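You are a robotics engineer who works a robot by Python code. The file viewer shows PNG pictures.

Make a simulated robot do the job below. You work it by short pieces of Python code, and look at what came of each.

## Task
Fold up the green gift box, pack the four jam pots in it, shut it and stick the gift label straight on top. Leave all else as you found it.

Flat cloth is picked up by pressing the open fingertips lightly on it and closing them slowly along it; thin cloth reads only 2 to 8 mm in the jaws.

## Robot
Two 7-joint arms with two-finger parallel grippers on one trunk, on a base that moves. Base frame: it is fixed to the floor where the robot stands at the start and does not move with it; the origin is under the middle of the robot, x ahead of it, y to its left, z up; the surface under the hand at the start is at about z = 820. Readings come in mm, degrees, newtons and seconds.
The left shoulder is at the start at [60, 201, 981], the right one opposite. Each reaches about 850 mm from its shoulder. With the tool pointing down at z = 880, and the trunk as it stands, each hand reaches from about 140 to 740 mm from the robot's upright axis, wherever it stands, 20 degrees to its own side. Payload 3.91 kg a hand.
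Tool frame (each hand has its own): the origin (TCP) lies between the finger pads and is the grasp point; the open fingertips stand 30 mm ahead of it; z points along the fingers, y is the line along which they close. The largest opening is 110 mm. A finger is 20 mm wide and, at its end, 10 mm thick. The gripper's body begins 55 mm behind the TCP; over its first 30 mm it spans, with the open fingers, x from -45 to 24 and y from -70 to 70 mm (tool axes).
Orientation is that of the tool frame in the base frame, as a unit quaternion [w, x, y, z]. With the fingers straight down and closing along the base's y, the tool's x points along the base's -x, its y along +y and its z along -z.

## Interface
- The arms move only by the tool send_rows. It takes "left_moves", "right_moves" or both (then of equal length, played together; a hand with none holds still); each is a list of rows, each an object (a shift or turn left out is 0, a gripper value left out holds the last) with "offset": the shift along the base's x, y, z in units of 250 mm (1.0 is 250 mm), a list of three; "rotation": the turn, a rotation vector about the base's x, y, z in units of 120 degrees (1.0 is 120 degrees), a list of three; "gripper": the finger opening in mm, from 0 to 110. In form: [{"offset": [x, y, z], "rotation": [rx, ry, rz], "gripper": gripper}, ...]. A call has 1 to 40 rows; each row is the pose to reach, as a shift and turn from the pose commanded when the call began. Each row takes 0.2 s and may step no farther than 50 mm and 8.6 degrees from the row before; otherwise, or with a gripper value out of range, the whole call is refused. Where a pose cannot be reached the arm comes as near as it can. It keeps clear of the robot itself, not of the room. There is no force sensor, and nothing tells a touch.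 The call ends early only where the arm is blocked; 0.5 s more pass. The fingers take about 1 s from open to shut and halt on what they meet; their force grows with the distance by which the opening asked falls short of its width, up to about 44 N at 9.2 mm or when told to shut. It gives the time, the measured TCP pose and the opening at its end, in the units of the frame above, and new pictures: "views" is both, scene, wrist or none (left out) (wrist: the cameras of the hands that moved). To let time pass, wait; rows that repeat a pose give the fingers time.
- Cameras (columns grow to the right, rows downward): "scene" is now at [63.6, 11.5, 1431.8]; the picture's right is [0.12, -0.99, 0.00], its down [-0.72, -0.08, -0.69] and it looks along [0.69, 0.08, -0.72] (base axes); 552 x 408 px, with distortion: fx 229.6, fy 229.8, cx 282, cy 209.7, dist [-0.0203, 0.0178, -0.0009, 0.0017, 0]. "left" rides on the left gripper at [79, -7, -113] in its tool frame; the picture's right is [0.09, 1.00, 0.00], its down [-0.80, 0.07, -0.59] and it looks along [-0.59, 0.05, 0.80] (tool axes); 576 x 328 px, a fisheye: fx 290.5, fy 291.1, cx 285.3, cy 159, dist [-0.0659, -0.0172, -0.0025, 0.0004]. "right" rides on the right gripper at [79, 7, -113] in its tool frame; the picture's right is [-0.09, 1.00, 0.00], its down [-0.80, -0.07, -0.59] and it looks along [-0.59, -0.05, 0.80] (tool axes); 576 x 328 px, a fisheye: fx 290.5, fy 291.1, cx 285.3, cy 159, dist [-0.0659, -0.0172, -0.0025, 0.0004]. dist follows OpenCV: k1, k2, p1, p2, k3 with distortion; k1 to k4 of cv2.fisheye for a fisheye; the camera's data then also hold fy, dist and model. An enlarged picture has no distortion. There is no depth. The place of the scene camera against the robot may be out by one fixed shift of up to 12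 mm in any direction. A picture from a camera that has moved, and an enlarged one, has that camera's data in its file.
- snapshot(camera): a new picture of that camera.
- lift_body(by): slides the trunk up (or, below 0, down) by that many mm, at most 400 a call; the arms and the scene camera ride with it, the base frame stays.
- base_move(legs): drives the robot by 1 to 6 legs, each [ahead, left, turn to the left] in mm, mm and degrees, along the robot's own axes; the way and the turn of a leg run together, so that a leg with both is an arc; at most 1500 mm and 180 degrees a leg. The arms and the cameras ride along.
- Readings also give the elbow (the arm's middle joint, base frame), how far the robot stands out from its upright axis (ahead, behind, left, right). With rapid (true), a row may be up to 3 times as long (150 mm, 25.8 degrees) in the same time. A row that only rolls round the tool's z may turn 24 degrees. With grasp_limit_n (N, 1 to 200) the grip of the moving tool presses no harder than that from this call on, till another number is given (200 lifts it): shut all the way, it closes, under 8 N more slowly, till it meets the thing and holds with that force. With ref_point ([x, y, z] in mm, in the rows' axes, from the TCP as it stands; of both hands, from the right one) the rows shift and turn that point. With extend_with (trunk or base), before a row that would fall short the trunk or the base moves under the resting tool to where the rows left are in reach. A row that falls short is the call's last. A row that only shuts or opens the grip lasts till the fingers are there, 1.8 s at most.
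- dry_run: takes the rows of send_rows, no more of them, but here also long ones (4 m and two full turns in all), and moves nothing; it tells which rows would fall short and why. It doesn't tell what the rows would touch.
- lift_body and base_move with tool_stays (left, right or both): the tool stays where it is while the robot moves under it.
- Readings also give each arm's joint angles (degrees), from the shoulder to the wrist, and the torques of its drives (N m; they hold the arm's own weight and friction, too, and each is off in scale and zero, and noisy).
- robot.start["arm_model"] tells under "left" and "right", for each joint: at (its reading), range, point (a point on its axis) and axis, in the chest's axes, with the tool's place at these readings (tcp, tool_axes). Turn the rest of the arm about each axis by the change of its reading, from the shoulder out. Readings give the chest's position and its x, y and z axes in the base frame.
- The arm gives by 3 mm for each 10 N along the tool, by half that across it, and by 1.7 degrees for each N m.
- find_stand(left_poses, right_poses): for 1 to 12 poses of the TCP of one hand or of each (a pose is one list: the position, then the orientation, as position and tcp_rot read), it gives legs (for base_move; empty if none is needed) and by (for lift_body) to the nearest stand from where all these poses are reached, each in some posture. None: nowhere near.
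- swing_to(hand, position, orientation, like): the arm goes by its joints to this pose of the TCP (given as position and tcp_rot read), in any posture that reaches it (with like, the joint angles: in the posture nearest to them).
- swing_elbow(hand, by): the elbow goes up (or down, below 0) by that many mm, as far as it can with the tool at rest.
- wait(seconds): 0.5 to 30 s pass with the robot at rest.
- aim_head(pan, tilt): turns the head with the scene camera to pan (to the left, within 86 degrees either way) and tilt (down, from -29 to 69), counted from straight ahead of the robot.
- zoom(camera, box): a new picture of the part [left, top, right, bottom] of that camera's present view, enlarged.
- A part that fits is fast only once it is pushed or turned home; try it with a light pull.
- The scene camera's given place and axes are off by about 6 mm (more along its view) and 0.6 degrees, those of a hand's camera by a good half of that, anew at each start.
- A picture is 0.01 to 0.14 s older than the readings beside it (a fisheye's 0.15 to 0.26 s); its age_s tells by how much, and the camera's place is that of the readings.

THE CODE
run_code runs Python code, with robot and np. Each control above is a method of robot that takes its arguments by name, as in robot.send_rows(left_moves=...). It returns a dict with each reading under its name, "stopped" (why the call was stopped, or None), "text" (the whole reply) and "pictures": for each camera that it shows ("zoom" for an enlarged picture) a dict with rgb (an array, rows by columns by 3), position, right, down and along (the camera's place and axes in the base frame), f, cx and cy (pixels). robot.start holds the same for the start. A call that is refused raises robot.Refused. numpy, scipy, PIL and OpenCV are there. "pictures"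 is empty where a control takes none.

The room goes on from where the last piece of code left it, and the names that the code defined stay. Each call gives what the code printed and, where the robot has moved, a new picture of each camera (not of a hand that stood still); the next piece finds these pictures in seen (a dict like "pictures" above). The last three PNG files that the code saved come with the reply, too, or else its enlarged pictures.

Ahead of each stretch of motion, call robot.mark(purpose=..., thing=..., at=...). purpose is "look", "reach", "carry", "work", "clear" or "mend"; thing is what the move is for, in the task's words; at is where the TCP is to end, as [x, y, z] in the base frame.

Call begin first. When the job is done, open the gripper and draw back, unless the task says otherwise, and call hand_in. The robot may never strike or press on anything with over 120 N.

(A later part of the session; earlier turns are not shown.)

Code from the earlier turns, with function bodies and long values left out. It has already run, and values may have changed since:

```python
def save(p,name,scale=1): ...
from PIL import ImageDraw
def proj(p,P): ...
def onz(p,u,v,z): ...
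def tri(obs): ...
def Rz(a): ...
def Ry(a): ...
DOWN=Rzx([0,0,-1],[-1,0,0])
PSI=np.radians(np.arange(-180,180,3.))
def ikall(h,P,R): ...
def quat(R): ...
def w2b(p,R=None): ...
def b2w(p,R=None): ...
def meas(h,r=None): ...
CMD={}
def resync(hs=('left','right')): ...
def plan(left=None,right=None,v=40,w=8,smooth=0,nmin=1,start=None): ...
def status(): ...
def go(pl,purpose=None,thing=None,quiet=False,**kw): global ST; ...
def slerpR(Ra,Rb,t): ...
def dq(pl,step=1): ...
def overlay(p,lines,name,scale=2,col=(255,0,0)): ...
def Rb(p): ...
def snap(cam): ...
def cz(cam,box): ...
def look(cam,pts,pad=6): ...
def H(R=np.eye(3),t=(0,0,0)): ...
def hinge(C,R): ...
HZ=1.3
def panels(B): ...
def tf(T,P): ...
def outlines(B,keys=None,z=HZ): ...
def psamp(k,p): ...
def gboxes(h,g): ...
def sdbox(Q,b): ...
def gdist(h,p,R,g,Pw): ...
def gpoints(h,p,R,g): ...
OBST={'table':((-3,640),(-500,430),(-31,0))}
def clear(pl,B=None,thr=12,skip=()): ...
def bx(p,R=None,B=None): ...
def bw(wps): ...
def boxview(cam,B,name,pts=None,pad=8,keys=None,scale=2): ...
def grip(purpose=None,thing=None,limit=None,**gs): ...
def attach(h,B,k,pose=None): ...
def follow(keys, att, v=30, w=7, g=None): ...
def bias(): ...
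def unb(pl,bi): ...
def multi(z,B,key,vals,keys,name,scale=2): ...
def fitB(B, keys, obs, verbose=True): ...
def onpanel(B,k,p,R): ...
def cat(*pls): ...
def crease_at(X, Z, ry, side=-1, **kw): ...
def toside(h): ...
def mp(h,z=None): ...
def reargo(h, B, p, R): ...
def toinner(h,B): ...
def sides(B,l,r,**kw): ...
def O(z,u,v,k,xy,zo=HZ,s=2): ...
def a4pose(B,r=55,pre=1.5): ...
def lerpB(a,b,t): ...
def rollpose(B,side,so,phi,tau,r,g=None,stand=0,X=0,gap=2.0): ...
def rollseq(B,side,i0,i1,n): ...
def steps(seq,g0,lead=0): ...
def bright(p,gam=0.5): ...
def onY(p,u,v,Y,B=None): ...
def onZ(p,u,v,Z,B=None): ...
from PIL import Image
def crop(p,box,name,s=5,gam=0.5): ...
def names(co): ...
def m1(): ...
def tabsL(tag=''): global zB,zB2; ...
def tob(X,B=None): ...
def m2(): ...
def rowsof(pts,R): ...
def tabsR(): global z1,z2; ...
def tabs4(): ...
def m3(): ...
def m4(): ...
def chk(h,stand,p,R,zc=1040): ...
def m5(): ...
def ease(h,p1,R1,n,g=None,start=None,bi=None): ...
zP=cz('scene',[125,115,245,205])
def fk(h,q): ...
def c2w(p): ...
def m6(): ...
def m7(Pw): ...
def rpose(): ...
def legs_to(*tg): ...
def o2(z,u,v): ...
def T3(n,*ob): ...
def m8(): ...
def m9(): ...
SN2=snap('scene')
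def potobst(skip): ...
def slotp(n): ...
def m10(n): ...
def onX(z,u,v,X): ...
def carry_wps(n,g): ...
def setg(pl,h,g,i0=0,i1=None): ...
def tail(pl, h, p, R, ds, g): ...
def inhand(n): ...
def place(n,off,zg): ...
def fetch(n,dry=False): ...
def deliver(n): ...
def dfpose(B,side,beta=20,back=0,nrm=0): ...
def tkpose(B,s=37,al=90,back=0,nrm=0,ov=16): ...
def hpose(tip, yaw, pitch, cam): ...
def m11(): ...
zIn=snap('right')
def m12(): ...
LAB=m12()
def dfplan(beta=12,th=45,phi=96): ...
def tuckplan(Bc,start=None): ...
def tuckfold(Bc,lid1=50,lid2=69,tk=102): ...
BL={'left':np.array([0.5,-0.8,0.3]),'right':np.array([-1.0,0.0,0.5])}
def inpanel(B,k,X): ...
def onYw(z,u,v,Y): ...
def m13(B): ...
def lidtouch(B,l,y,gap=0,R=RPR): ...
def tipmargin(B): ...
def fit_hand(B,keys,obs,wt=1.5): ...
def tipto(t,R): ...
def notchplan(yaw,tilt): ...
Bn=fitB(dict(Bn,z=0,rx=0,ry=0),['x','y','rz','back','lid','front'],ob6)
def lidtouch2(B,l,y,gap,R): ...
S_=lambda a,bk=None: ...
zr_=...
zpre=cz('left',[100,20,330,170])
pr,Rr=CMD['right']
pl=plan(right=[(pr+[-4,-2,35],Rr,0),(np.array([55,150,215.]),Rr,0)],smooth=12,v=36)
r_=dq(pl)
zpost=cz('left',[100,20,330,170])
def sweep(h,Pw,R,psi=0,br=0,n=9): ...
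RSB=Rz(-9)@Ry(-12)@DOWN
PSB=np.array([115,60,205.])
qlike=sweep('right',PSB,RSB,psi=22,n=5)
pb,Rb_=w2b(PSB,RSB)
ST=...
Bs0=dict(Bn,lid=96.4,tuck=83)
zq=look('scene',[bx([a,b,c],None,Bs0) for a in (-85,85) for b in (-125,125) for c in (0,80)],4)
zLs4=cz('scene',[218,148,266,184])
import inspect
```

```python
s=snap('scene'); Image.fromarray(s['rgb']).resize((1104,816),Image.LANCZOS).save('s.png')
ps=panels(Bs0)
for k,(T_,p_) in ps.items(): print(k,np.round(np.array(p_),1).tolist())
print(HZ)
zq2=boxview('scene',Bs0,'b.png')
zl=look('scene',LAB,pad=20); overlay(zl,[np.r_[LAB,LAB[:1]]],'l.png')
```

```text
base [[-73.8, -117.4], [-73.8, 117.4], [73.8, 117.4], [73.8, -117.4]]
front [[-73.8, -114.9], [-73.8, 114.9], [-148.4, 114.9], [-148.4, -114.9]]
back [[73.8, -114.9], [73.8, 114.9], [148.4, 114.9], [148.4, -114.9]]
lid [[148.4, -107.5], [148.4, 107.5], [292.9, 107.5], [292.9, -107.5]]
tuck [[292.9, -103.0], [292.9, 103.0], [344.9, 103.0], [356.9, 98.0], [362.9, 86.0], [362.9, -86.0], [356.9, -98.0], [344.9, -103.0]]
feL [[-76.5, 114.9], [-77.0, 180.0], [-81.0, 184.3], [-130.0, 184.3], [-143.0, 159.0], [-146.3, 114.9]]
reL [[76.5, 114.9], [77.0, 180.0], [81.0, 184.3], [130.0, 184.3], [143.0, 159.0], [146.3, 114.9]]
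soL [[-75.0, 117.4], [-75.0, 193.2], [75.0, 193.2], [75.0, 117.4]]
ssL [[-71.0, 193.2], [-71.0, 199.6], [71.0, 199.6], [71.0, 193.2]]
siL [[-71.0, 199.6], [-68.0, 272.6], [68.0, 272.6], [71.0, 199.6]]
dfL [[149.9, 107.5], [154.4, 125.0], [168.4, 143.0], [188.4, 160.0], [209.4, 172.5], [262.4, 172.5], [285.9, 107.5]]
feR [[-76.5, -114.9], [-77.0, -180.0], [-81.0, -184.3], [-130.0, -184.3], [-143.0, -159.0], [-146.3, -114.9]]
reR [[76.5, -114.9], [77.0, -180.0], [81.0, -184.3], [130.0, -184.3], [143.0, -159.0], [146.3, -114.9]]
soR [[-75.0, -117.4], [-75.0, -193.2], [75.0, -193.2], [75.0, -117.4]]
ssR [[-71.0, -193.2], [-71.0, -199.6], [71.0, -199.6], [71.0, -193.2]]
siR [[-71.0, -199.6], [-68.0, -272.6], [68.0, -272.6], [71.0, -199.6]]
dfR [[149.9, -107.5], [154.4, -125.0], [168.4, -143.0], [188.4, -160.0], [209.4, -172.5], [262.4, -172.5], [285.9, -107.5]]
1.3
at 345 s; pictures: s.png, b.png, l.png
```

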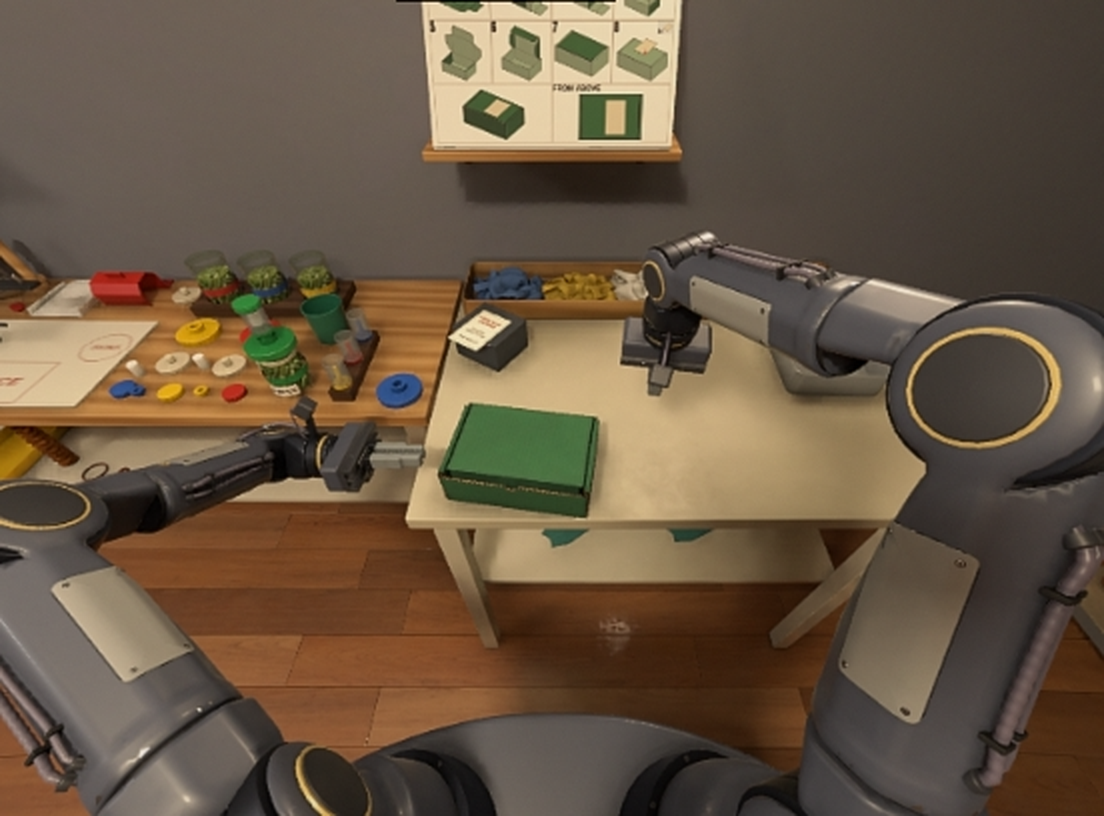

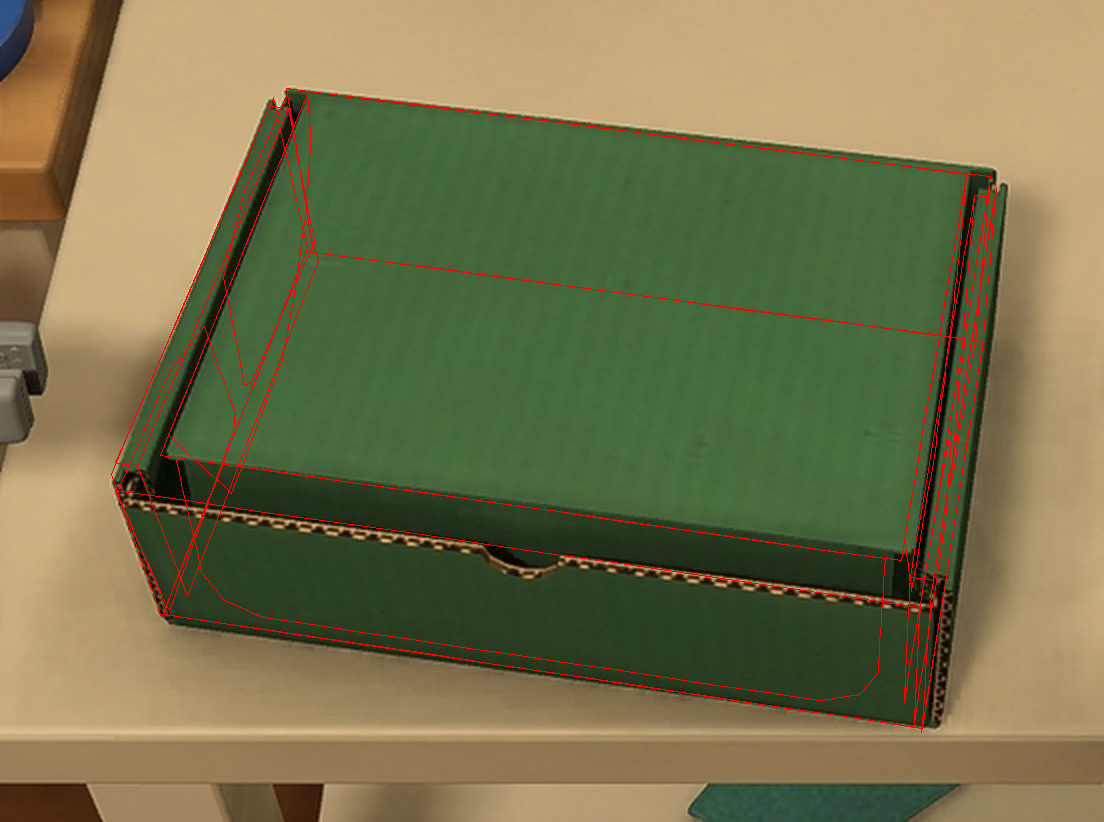

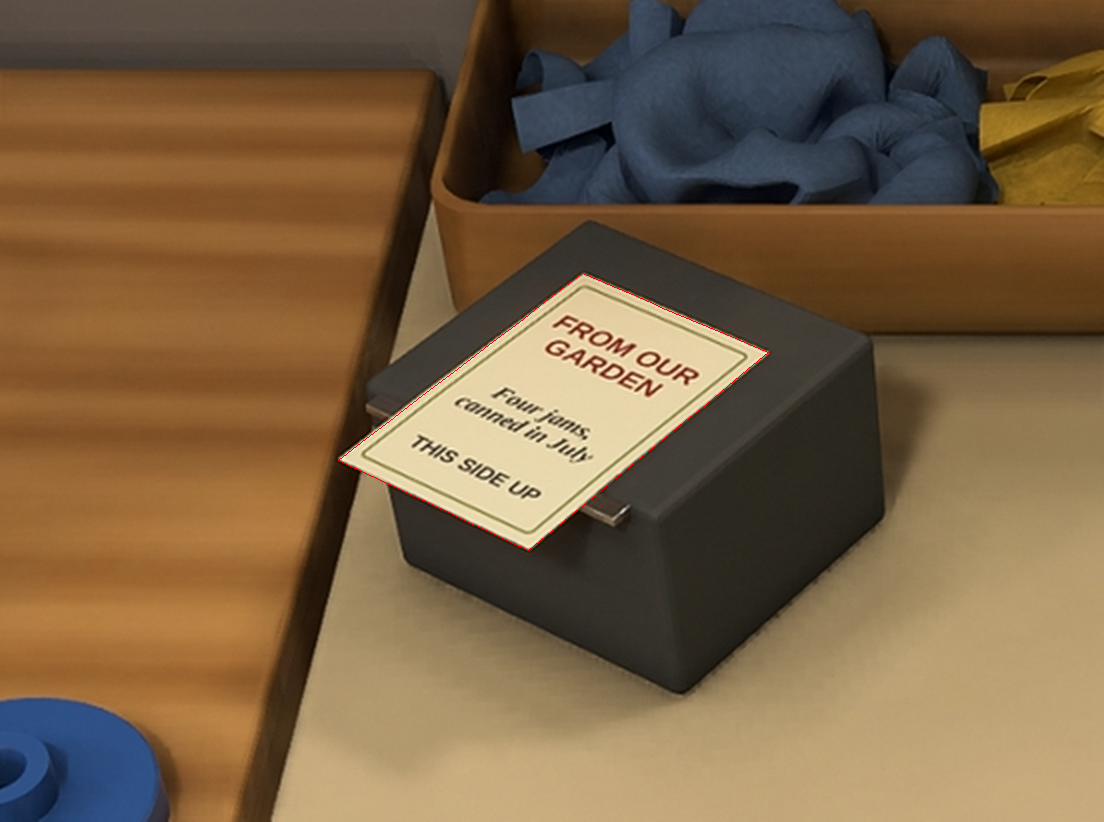

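```python
def onzW(z,u,v,zz):
    zb=w2b(np.array([0,0,zz]))[2]
    return b2w(onz(z,(u+.5)/2-.5,(v+.5)/2-.5,zb))
Image.fromarray(zq2['rgb']).resize((1104,822),Image.LANCZOS).save('b0.png')
print(zq2['rgb'].shape)
zA=look('scene',[bx([-85,125,80],B=Bs0),bx([85,125,80],B=Bs0),bx([-85,60,0],B=Bs0)],pad=4)
zB=look('scene',[bx([-85,-125,80],B=Bs0),bx([85,-125,80],B=Bs0),bx([-85,-60,0],B=Bs0)],pad=4)
for z,n in ((zA,'a.png'),(zB,'c.png')):
    I=Image.fromarray(np.clip(z['rgb'].astype(float)*1.6,0,255).astype(np.uint8)); I.resize((I.width*2,I.height*2),Image.LANCZOS).save(n)
```

```text
(411, 552, 3)
at 345 s; pictures: b0.png, a.png, c.png
```

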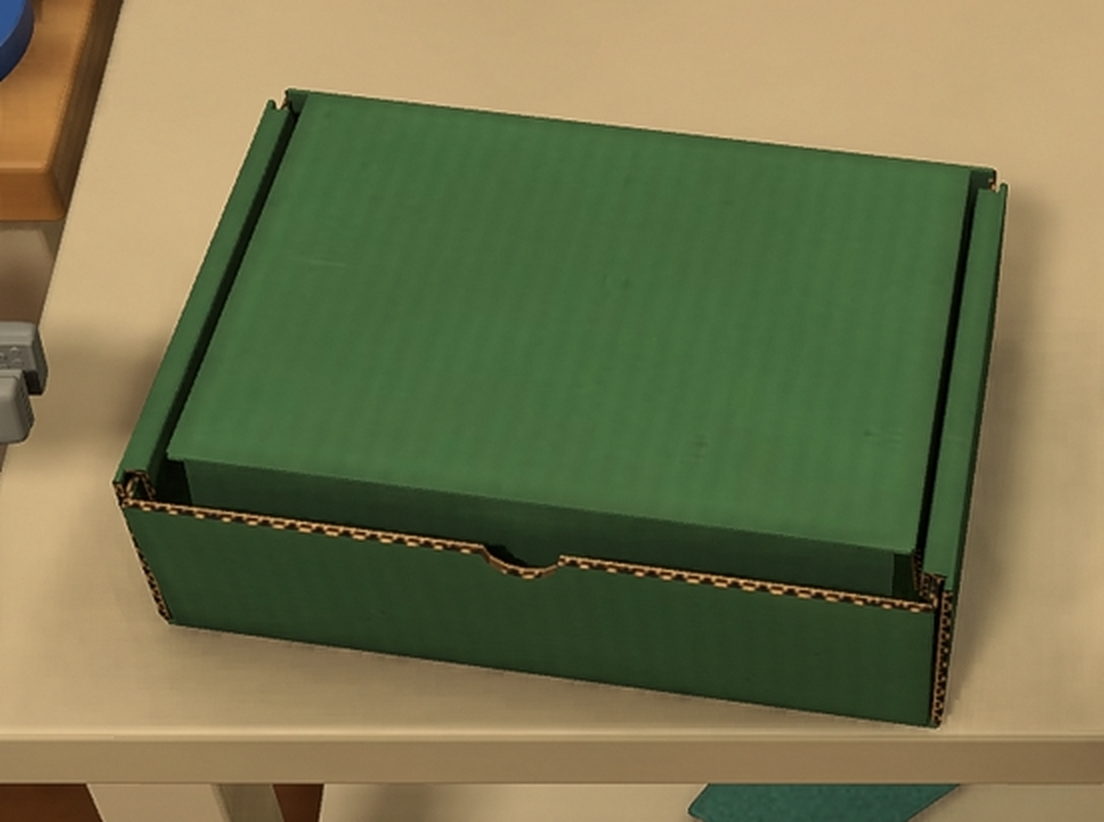

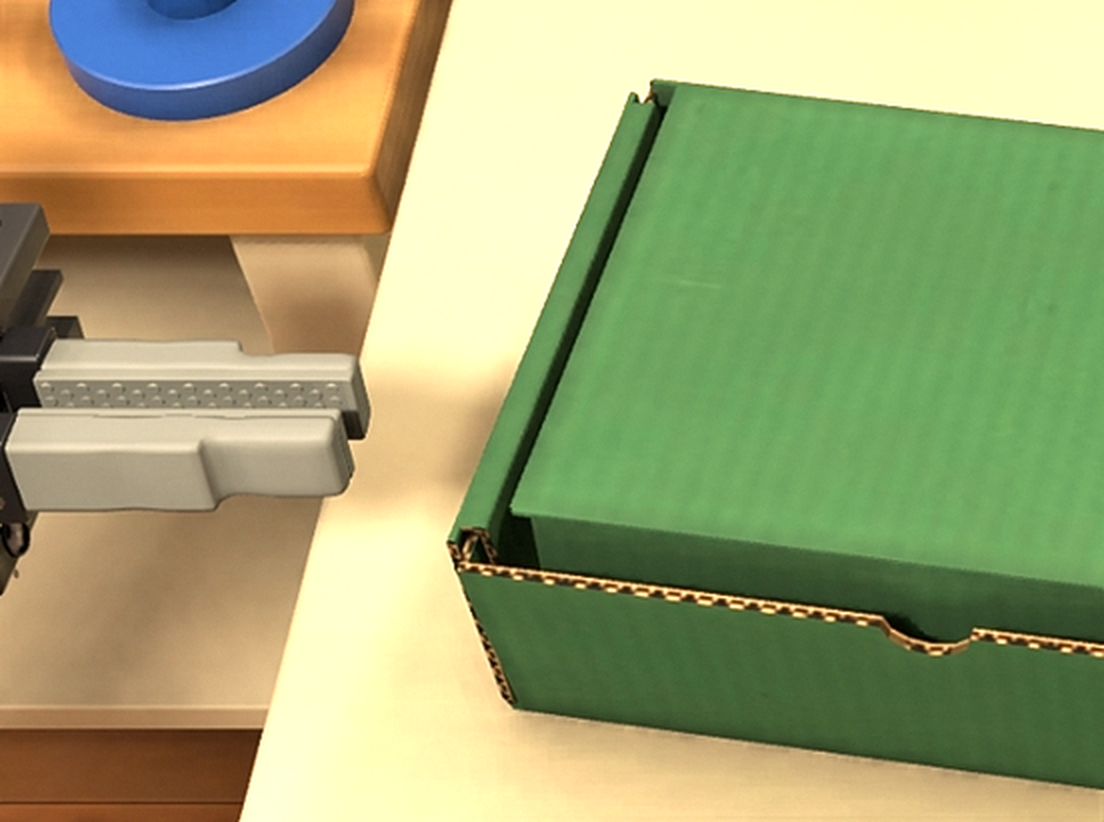

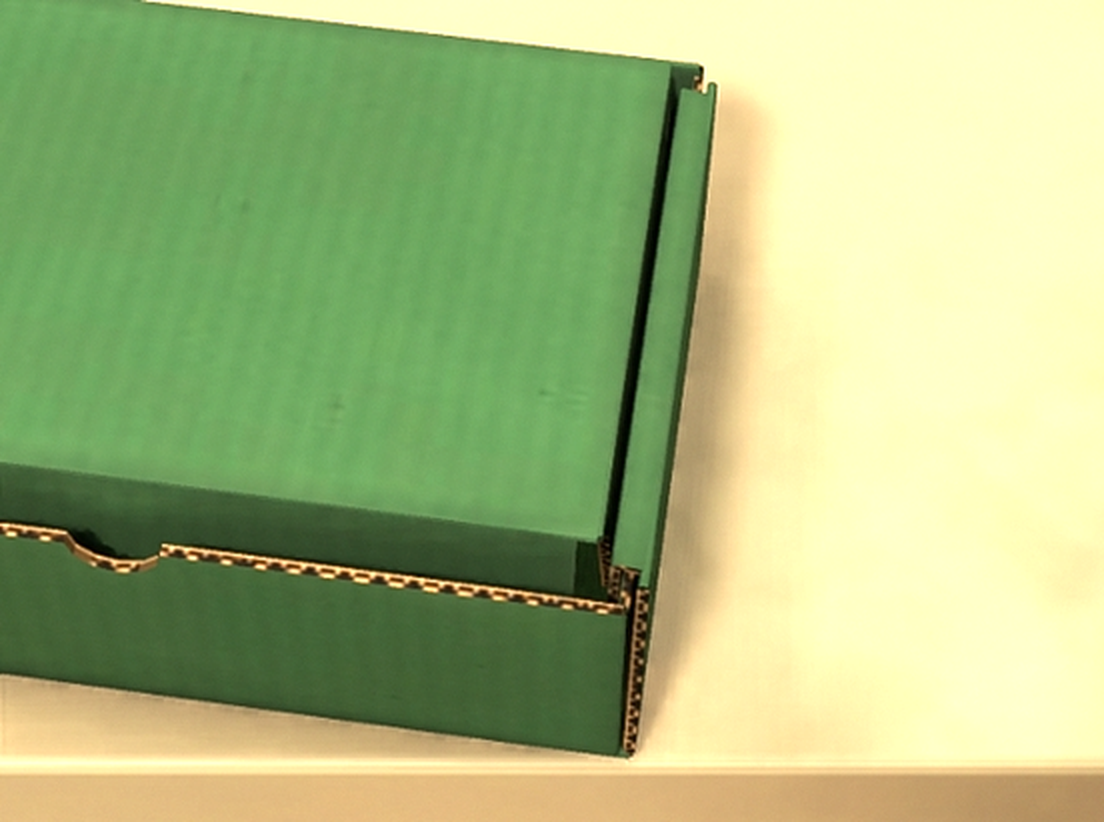

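```python
ob_=[O(zq2,167,456,'lid',(292.9,107.5),0),O(zq2,914,550,'lid',(292.9,-107.5),0),
     O(zq2,309,93,'lid',(148.4,107.5),0),O(zq2,969,168,'lid',(148.4,-107.5),0),
     O(zq2,287,90,'back',(148.4,114.9),HZ),O(zq2,994,171,'back',(148.4,-114.9),HZ),
     O(zq2,121,501,'front',(-148.4,114.9),HZ),O(zq2,934,608,'front',(-148.4,-114.9),HZ),
     O(zq2,172,624,'front',(-73.8,114.9),0),O(zq2,930,724,'front',(-73.8,-114.9),0)]
B9=fitB(Bs0,['x','y','rz','front','back','lid'],ob_)
overlay(zq2,outlines(B9,['lid','front','back','ssL','ssR']),'b.png')
TL_=panels(B9)['lid'][0]
for l,y in ((0,107.5),(0,-107.5),(144.5,107.5),(144.5,-107.5),(72,-20)): print(l,y,np.round(tf(TL_,[148.4+l,y,0]),1))
print(OBST); print(BL)
```

```text
{'x': 92.5, 'y': 264.1, 'rz': -8.3, 'front': 84.3, 'back': 84.8, 'lid': 95.7} res [0.3 0.3 0.4 0.6 0.7 0.5 0.6 0.5 2.  1.4]
0 107.5 [187.7 358.8  76.9]
0 -107.5 [156.7 146.1  76.9]
144.5 107.5 [ 44.7 379.6  75.7]
144.5 -107.5 [ 13.8 166.9  75.7]
72 -20 [ 98.1 243.   76.3]
{'table': ((-3, 740), (-497, 452), (-31, 0)), 'wood': ((220, 735), (470, 2000), (-30, 0)), 'wall': ((738, 800), (-600, 2000), (-800, 1500)), 'tubes': ((255, 466), (620, 670), (0, 89)), 'cup': ((430, 526), (688, 784), (0, 100)), 'beans': ((555, 650), (760, 1100), (0, 121)), 'rack': ((545, 670), (741, 1100), (0, 28)), 'jar': ((262, 360), (712, 810), (0, 202)), 'disp': ((335, 508), (272, 435), (0, 70)), 'tray': ((528, 740), (-500, 445), (0, 50)), 'disc': ((235, 330), (480, 575), (0, 25)), 'shelf': ((535, 740), (-60, 462), (300, 900)), 'p_peach': ((np.float64(112.62277819915221), np.float64(164.6227781991522)), (np.float64(96.20109570622029), np.float64(148.2010957062203)), (0, 48)), 'p_pear': ((np.float64(112.61365303650359), np.float64(164.6136530365036)), (np.float64(192.2010952725297), np.float64(244.2010952725297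)), (0, 48)), 'p_straw': ((np.float64(53.622778465691226), np.float64(105.62277846569123)), (np.float64(96.19548753334247), np.float64(148.1954875333425)), (0, 48)), 'p_black': ((np.float64(53.61365330304258), np.float64(105.61365330304258)), (np.float64(192.19548709965187), np.float64(244.19548709965187)), (0, 48))}
{'left': array([ 1.07, -0.85, -0.8 ]), 'right': array([-0.5, -0.5,  0. ])}
at 345 s; pictures: b.png
```

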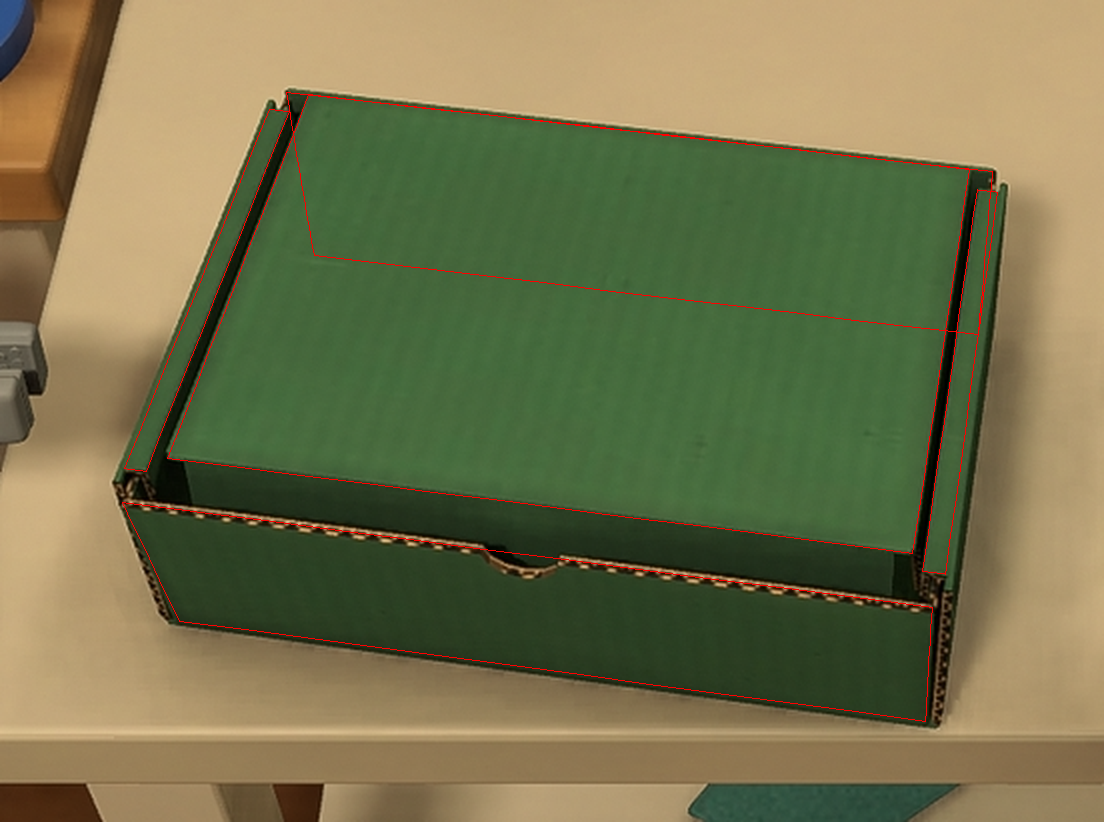

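```python
for k in [k for k in OBST if k.startswith('p_')]: OBST.pop(k)
LY=-33.45; la=Rz(LY)@np.array([1.,0,0]); LN=np.array([356.2,405.0,72.6])
pg,Rg=hpose(LN+15*la+[0,0,0.2],LY,3,+1)
pp=pg-50*la+[0,0,1.5]
R0=CMD['left'][1]
print(np.round(pg,1),np.round(pp,1)); print(np.round(R0,2)); print(np.round(Rg,2))
pl=plan(left=[((120,430,125),slerpR(R0,Rg,0.45),12),((215,470,112),slerpR(R0,Rg,0.9),16),(pp-25*la+[0,0,12],Rg,18),(pp,Rg,18)],v=40,w=8,smooth=12)
clear(pl,B9,thr=25); print(dq(pl))
pl2=plan(left=[(pg,Rg,18)],v=15,start=pl); clear({'left':pl2['left'][-4:]},B9,thr=25); print(dq(pl2))
```

```text
[343.7 413.2  74.4] [302.  440.8  75.9]
[[ 0.17 -0.99  0.01]
 [-0.01 -0.02 -1.  ]
 [ 0.99  0.16 -0.01]]
[[ 0.55  0.04  0.83]
 [ 0.83 -0.03 -0.55]
 [ 0.    1.   -0.05]]
clear(14 rows): left-tubes 20.0@13; left-disc -4.2@13; left-table 20.8@13; left-wood 20.8@13; left-disp 2.9@13
OK
clear(4 rows): left-table 19.3@3; left-wood 19.7@2; left-tubes 21.0@0; left-disp -16.2@3; left-disc -4.5@0
OK
at 345 s; pictures: scene
```

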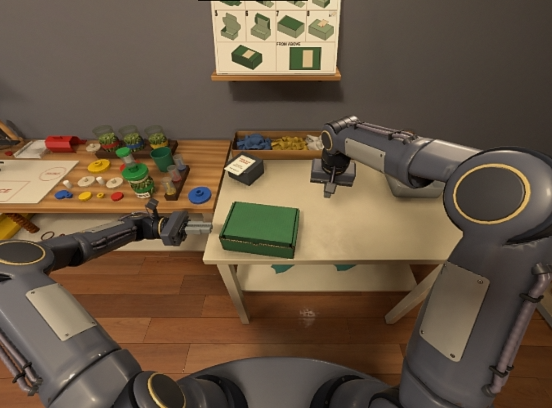

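```python
t_=np.linspace(0,2*np.pi,40)
circ=lambda c,r,z:np.c_[c[0]+r*np.cos(t_),c[1]+r*np.sin(t_),np.full(40,z)]
zd=look('scene',np.r_[circ((282,527),70,0),circ((282,527),70,30)],pad=4)
overlay(zd,[circ((282,527),46,0),(circ((282,527),46,12),(255,255,0)),(circ((282,527),15,22),(0,255,0))],'d.png')
for nm,(p,R) in (('pp',(pp,Rg)),('pg',(pg,Rg))):
    for n,bs_ in gboxes('left',18).items():
        for b in bs_:
            C=np.array([[a,bb,c] for a in b[0] for bb in b[1] for c in b[2]])@R.T+p
            if C[:,2].min()<40: print(nm,n,np.round(C[C[:,2]<40],0).tolist())
```

```text
pp body [[204.0, 452.0, 22.0], [229.0, 435.0, 21.0], [242.0, 509.0, 22.0], [267.0, 493.0, 21.0]]
pp body [[179.0, 468.0, 24.0], [204.0, 452.0, 22.0], [222.0, 534.0, 24.0], [247.0, 518.0, 22.0]]
pg body [[246.0, 424.0, 21.0], [271.0, 408.0, 19.0], [284.0, 482.0, 21.0], [309.0, 465.0, 19.0]]
pg body [[221.0, 441.0, 22.0], [246.0, 424.0, 21.0], [264.0, 507.0, 22.0], [289.0, 490.0, 21.0]]
at 345 s; pictures: d.png
```

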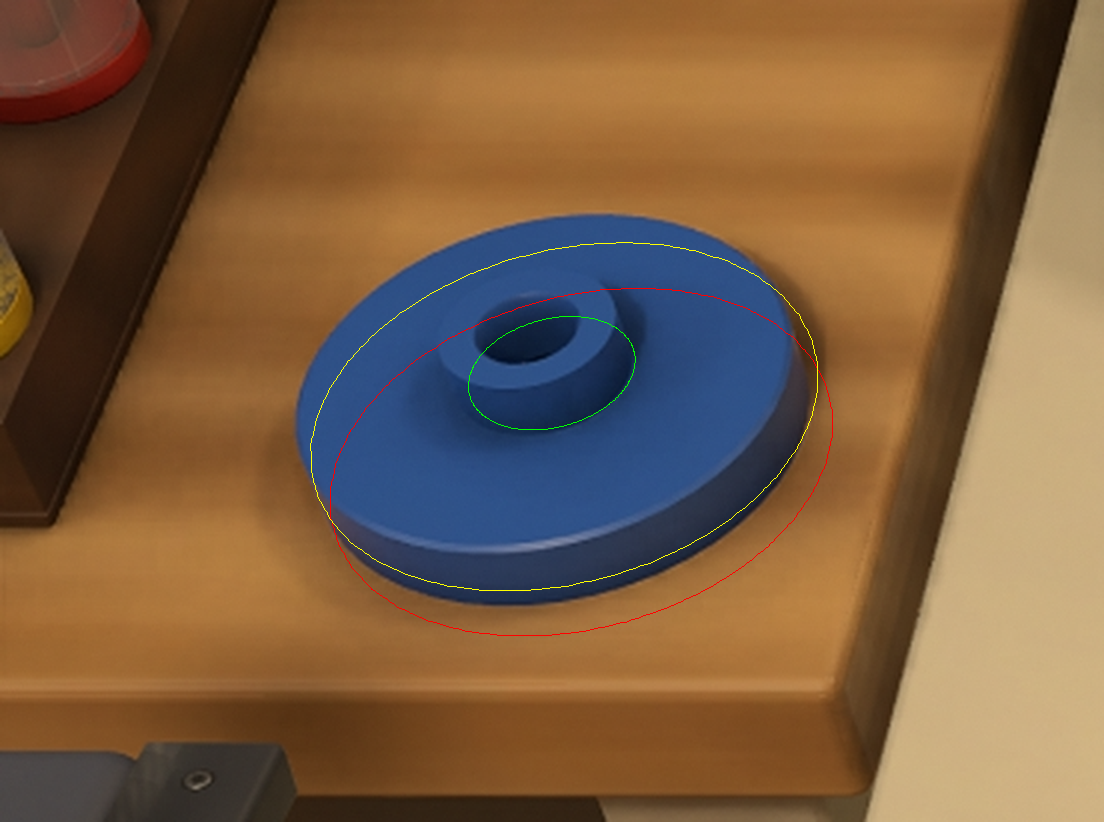

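```python
cands=[]
for k,v in list(globals().items()):
    if isinstance(v,dict) and 'rgb' in v and 'position' in v:
        try:
            uv=proj(v,w2b(np.array([[282.,527,15]])))[0]; h_,w_=v['rgb'].shape[:2]
            d_=(w2b(np.array([282.,527,15]))-np.array(v['position']))
            if 10<uv[0]<w_-10 and 10<uv[1]<h_-10 and d_@np.array(v['along'])>0: cands.append((k,np.round(b2w(np.array(v['position']))).tolist(),round(float(v['f'])),np.round(uv).tolist()))
        except Exception as e: pass
for c_ in cands: print(c_)
```

```text
('Zr', [-49.0, 41.0, 323.0], 290, [546.0, 153.0])
('Zl', [-171.0, 572.0, 418.0], 134, [284.0, 317.0])
('L0', [-172.0, 572.0, 417.0], 290, [277.0, 220.0])
('s', [-377.0, 194.0, 667.0], 230, [200.0, 195.0])
('zP', [-402.0, -3.0, 667.0], 1042, [130.0, 349.0])
('zT', [-402.0, -3.0, 666.0], 480, [318.0, 192.0])
('S0', [-324.0, 185.0, 612.0], 230, [184.0, 205.0])
('S0c', [-306.0, 180.0, 611.0], 230, [181.0, 208.0])
('SN', [-402.0, -3.0, 666.0], 230, [153.0, 191.0])
('zP1', [-402.0, -3.0, 667.0], 1042, [130.0, 349.0])
('SN2', [3.0, 783.0, 667.0], 230, [388.0, 303.0])
('zIn', [-39.0, 299.0, 315.0], 290, [436.0, 150.0])
('zr_', [-64.0, 256.0, 199.0], 290, [463.0, 191.0])
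('zd', [-377.0, 194.0, 667.0], 2490, [281.0, 200.0])
at 345 s; pictures: none, as the robot has not moved
```

```python
def cropov(p,Wc,half,lines,name,sc):
    uv=proj(p,w2b(np.array([Wc],float)))[0]; u0,v0=int(uv[0]-half),int(uv[1]-half*0.75)
    I=Image.fromarray(p['rgb']).crop((u0,v0,u0+2*half,v0+int(1.5*half))); I=I.resize((I.width*sc,I.height*sc),Image.LANCZOS); d=ImageDraw.Draw(I)
    for L,c in lines:
        q=(proj(p,w2b(np.array(L,float)))-[u0,v0]+.5)*sc-.5
        d.line([tuple(x_) for x_ in q],fill=c)
    if name: I.save(name)
    return I
Ls=[(circ((282,527),46,0),(255,0,0)),(circ((282,527),46,12),(255,255,0)),(circ((282,527),15,22),(0,255,0))]
ims=[cropov(zP,(282,527,10),92,Ls,None,3),cropov(SN2,(282,527,10),23,Ls,None,12),cropov(zr_,(282,527,10),46,Ls,None,6),cropov(zIn,(282,527,10),46,Ls,None,6)]
M_=Image.new('RGB',(1104,828))
for i,I in enumerate(ims): M_.paste(I,((i%2)*552,(i//2)*414))
M_.save('d.png')
```

```text
at 345 s; pictures: d.png
```

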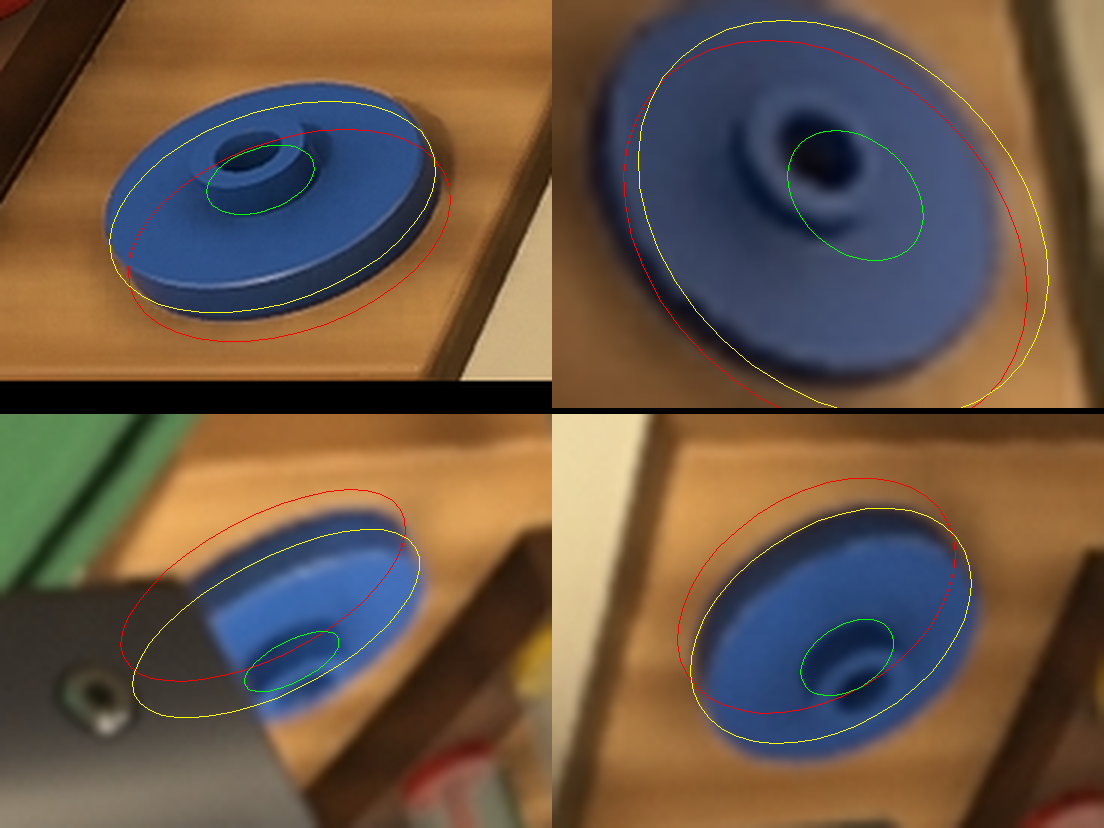

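```python
def back(p,Wc,half,sc,u,v):
    uv=proj(p,w2b(np.array([Wc],float)))[0]; u0,v0=int(uv[0]-half),int(uv[1]-half*0.75)
    return (p,u0+(u+.5)/sc-.5,v0+(v+.5)/sc-.5)
c_=(282,527,10)
obs_=[back(zP,c_,92,3,246,151),back(SN2,c_,23,12,820-552,148),back(zIn,c_,46,6,862-552,689-414),o2(zd,528,329)]
X_,r_=tri(obs_); print(np.round(b2w(X_),1),r_)
X_,r_=tri([obs_[0],obs_[2],obs_[3]]); print(np.round(b2w(X_),1),r_)
X_,r_=tri([obs_[0],obs_[1],obs_[3]]); print(np.round(b2w(X_),1),r_)
```

```text
[291.4 533.9  24.4] [0.3 0.8 0.7 0.6]
[288.4 531.7  27.5] [0.2 0.4 0.5]
[291.4 533.9  24.1] [0.6 0.6 0.5]
at 345 s; pictures: none, as the robot has not moved
```

```python
OBST['disc']=((245,337),(488,580),(0,13)); OBST['hub']=((276,306),(519,549),(0,25))
pg,Rg=hpose(LN+15*la+[0,0,0.2],LY,4,+1)
pp=pg-42*la+[0,0,1.5]
pl=plan(left=[((120,430,125),slerpR(R0,Rg,0.45),12),((215,470,112),slerpR(R0,Rg,0.9),16),(pp-28*la+[0,0,10],Rg,20),(pp,Rg,20)],v=38,w=8,smooth=12)
clear(pl,B9,thr=25); r_=dq(pl); print(r_)
if r_=='OK':
    go(pl,'reach','gift label',hand='left')
    ST=robot.wait(seconds=0.5); status()
    zl1=snap('left'); overlay(zl1,[np.r_[LAB,LAB[:1]]],'l.png')
    zl2=look('left',np.r_[LAB,[CMD['left'][0]+30*Rg[:,2]+[0,0,25],CMD['left'][0]+30*Rg[:,2]-[0,0,25]]],pad=10); overlay(zl2,[np.r_[LAB,LAB[:1]]],'l2.png')
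```

```text
clear(14 rows): left-tubes 19.8@13; left-disc 9.4@13; left-table 22.4@13; left-wood 22.4@13; left-disp -3.6@13; left-hub 23.3@13
OK
t 348.8 chest [-70.1, 4.4, 1038.8]
left W [309.  436.9  75.8] err [ 0.3  0.5 -0.6] roterr [-0.1 -0.1 -0.1] open 19.2 q [30, 72, 25, 57, -98, -38, -54] tq [-8.07, -19.09, 3.61, -3.87, 0.37, -0.75, 0.03]
right W [115.2  59.6 204.3] err [0.2 0.1 0.1] roterr [-0.1  0.  -0. ] open 0.0 q [-15, 36, 1, 77, -28, 64, 34] tq [-5.61, -13.8, 2.08, -5.93, -0.1, -0.22, -0.06]
left W [308.9 436.9  75.7] err [ 0.2  0.6 -0.7] roterr [-0.  -0.1 -0.1] open 19.2 q [30, 72, 25, 57, -98, -38, -54] tq [-7.85, -19.54, 3.73, -3.57, 0.49, -0.67, -0.02]
right W [115.2  59.6 204.3] err [0.2 0.1 0.1] roterr [-0.1  0.  -0. ] open 0.0 q [-15, 36, 1, 77, -28, 64, 34] tq [-5.18, -13.65, 2.27, -5.84, -0.08, -0.2, -0.03]
at 349 s; pictures: scene, left, l.png, l2.png
```

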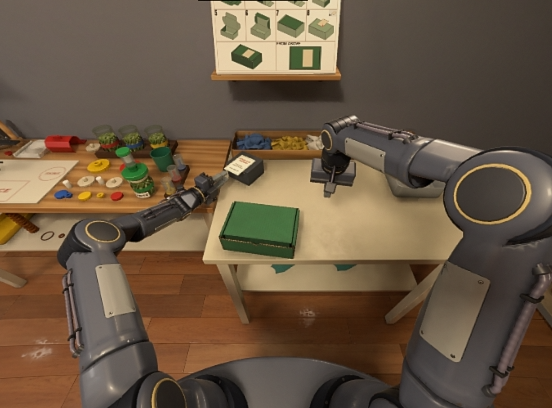

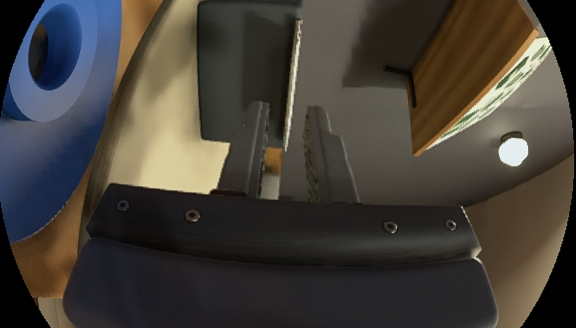

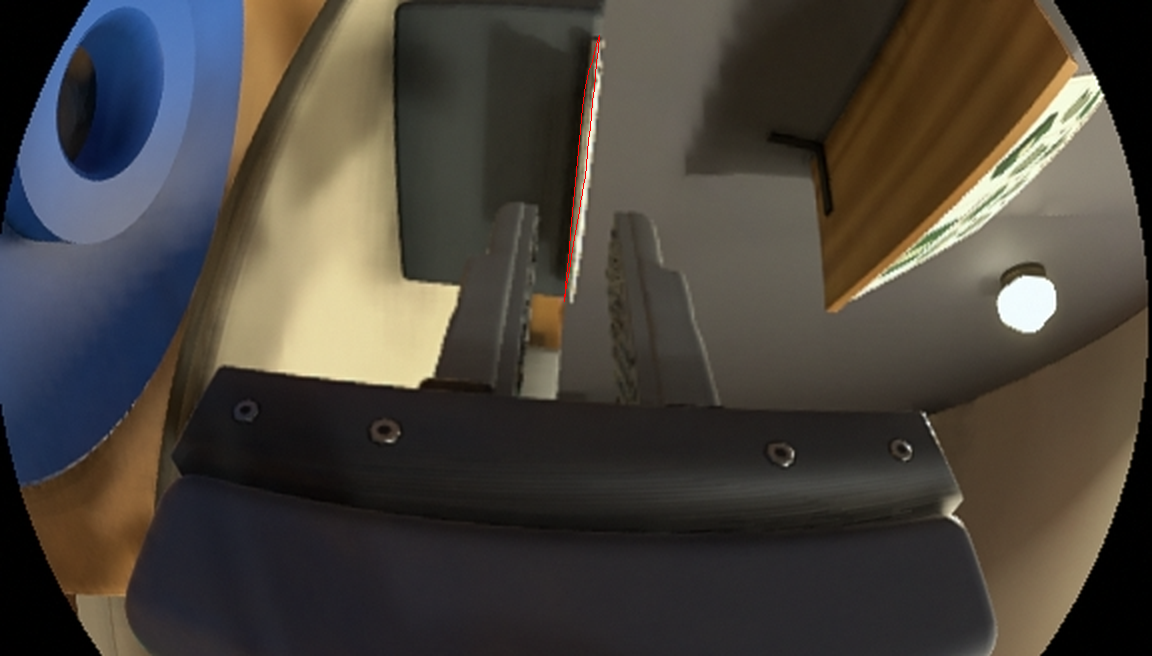

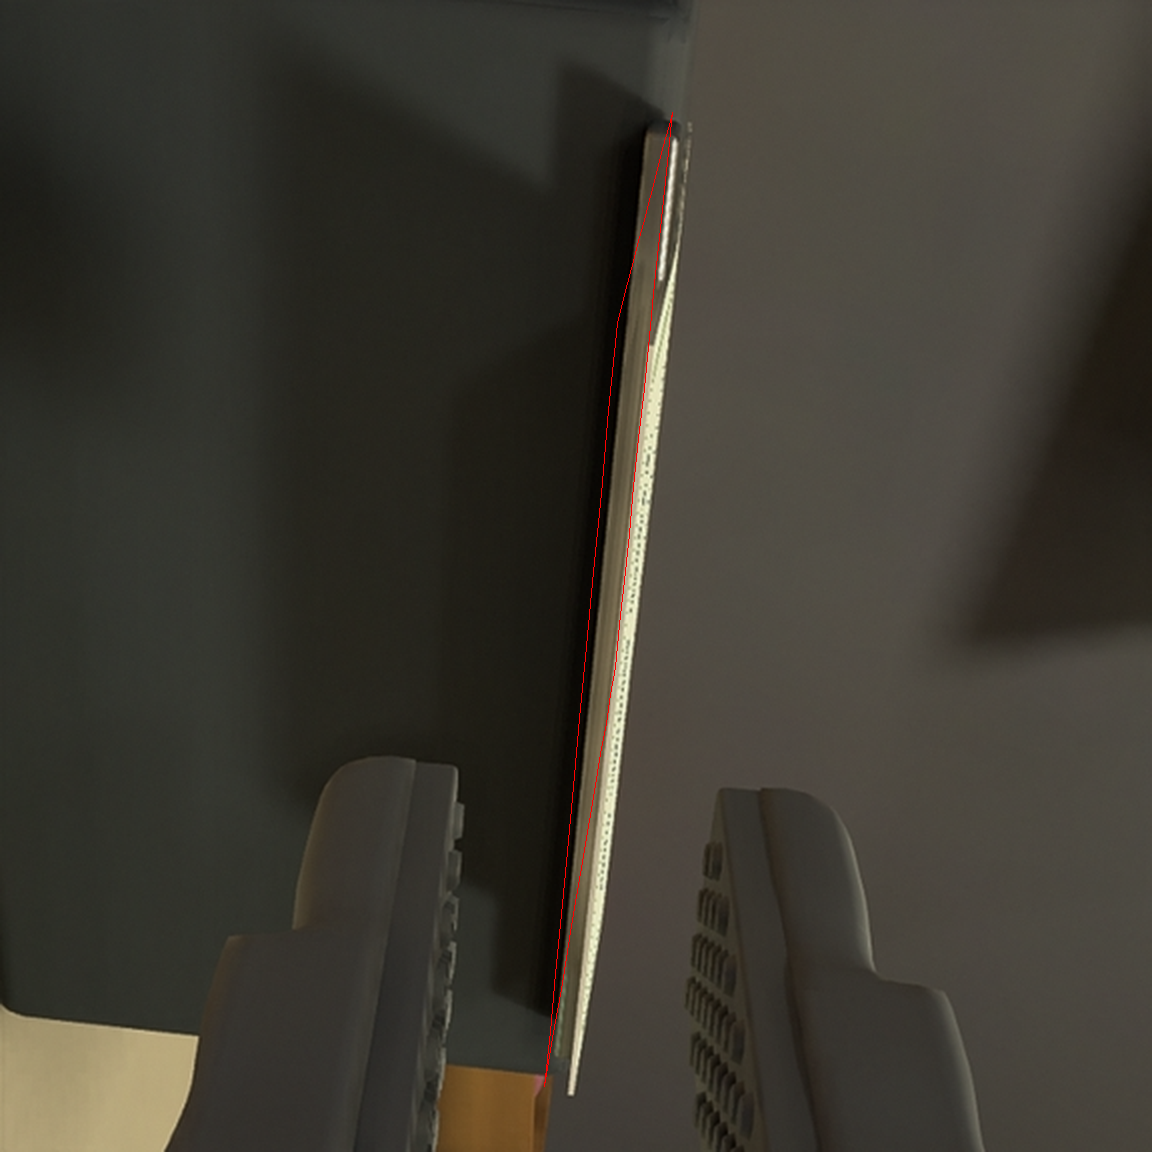

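```python
pL,RL=meas('left'); g_=ST['left_opening']
fp=[pL+RL@np.array([xx,s_*g_/2,30]) for s_ in(-1,1) for xx in (10,-10)]
print(np.round((proj(zl2,w2b(np.array(fp)))+.5)*2-.5))
BLc=T3('BL',(zl2,651,347),(zl,340,460)); BRc=T3('BR',(zl2,571,1094),(zl,529,549))
print(LAB)
for c in (BLc,BRc,(BLc+BRc)/2): print(np.round(RL.T@(c-pL),1))
zs_=look('scene',np.r_[LAB,[pL,pL-40*RL[:,2]]],pad=8)
Lf=[np.array([pL+RL@np.array([xx,g_/2+10,zz]) for xx,zz in ((10,4),(10,30),(-10,30),(-10,4))])]
overlay(zs_,[np.r_[LAB,LAB[:1]]]+Lf,'s.png')
```

```text
[[ 457.  767.]
 [ 445.  982.]
 [ 698.  787.]
 [ 668. 1000.]]
BL [375.4 436.   74.9] [0.8 0.8]
BR [334.1 372.9  74.9] [0.7 0.7]
[[472.69 373.85  73.6 ]
 [430.58 310.05  73.9 ]
 [335.05 373.14  72.65]
 [377.42 436.8   72.49]]
[36.   3.  55.9]
[-39.4   3.1  56.3]
[-1.7  3.  56.1]
at 349 s; pictures: s.png
```

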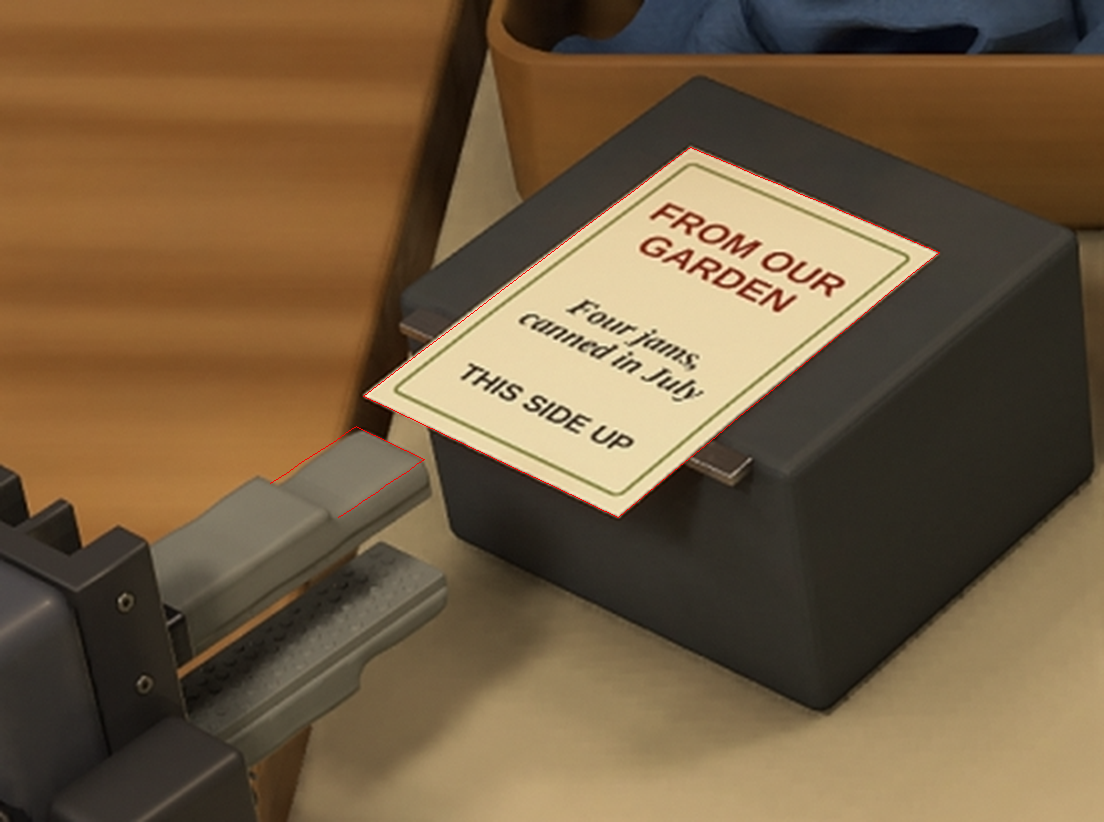

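```python
p0=CMD['left'][0]; lf=Rz(LY)@np.array([0,1.,0])
pg=p0+42*la-1.2*lf+[0,0,0.0]
pl={'left':[(p0+(pg-p0)*f_,Rg,g__) for f_,g__ in ((0.4,18),(0.75,16),(0.94,14),(1,12))]}
r_=dq(pl); print(r_)
if r_=='OK':
    go(pl,'reach','gift label',hand='left')
    grip('reach','gift label',limit=20,left=0) if False else None
    robot.mark(purpose='reach',thing='gift label',at=[round(float(v_),1) for v_ in w2b(pg)])
    go({'left':[(pg,Rg,0.)]},grasp_limit_n=20)
    zl3=look('left',np.r_[LAB,[pg+30*Rg[:,2]+[0,0,25],pg+30*Rg[:,2]-[0,0,25]]],pad=10); overlay(zl3,[],'l2.png')
    zs_=look('scene',np.r_[LAB,[pg,pg-40*Rg[:,2]]],pad=8); overlay(zs_,[np.r_[LAB,LAB[:1]]],'s.png')
```

```text
OK
t 351.0 chest [-70.0, 4.4, 1038.8]
left W [343.1 411.4  75.1] err [ 0.1 -0.8 -1.3] roterr [-0.2 -0.  -0.1] open 13.4 q [24, 78, 22, 46, -100, -37, -47] tq [-8.92, -20.94, 3.17, -4.38, 0.54, -0.68, -0.06]
right W [115.2  59.5 204.3] err [ 0.2 -0.   0.1] roterr [0. 0. 0.] open 0.0 q [-15, 36, 1, 77, -28, 64, 34] tq [-5.05, -13.76, 2.2, -6.07, -0.1, -0.19, -0.03]
t 352.0 chest [-70.6, 4.1, 1038.8]
left W [343.9 411.9  79. ] err [ 0.8 -0.3  2.6] roterr [-0.2 -0.7 -0.2] open 0.0 q [24, 77, 22, 45, -100, -37, -47] tq [-6.05, -16.77, 1.78, -3.48, -0.02, 0.12, -0.13]
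right W [115.   59.3 204.2] err [-0.  -0.2  0. ] roterr [0. 0. 0.] open 0.0 q [-14, 36, 1, 77, -28, 64, 34] tq [-5.04, -13.78, 2.07, -5.94, -0.13, -0.22, -0.07]
at 352 s; pictures: scene, left, l2.png, s.png
```

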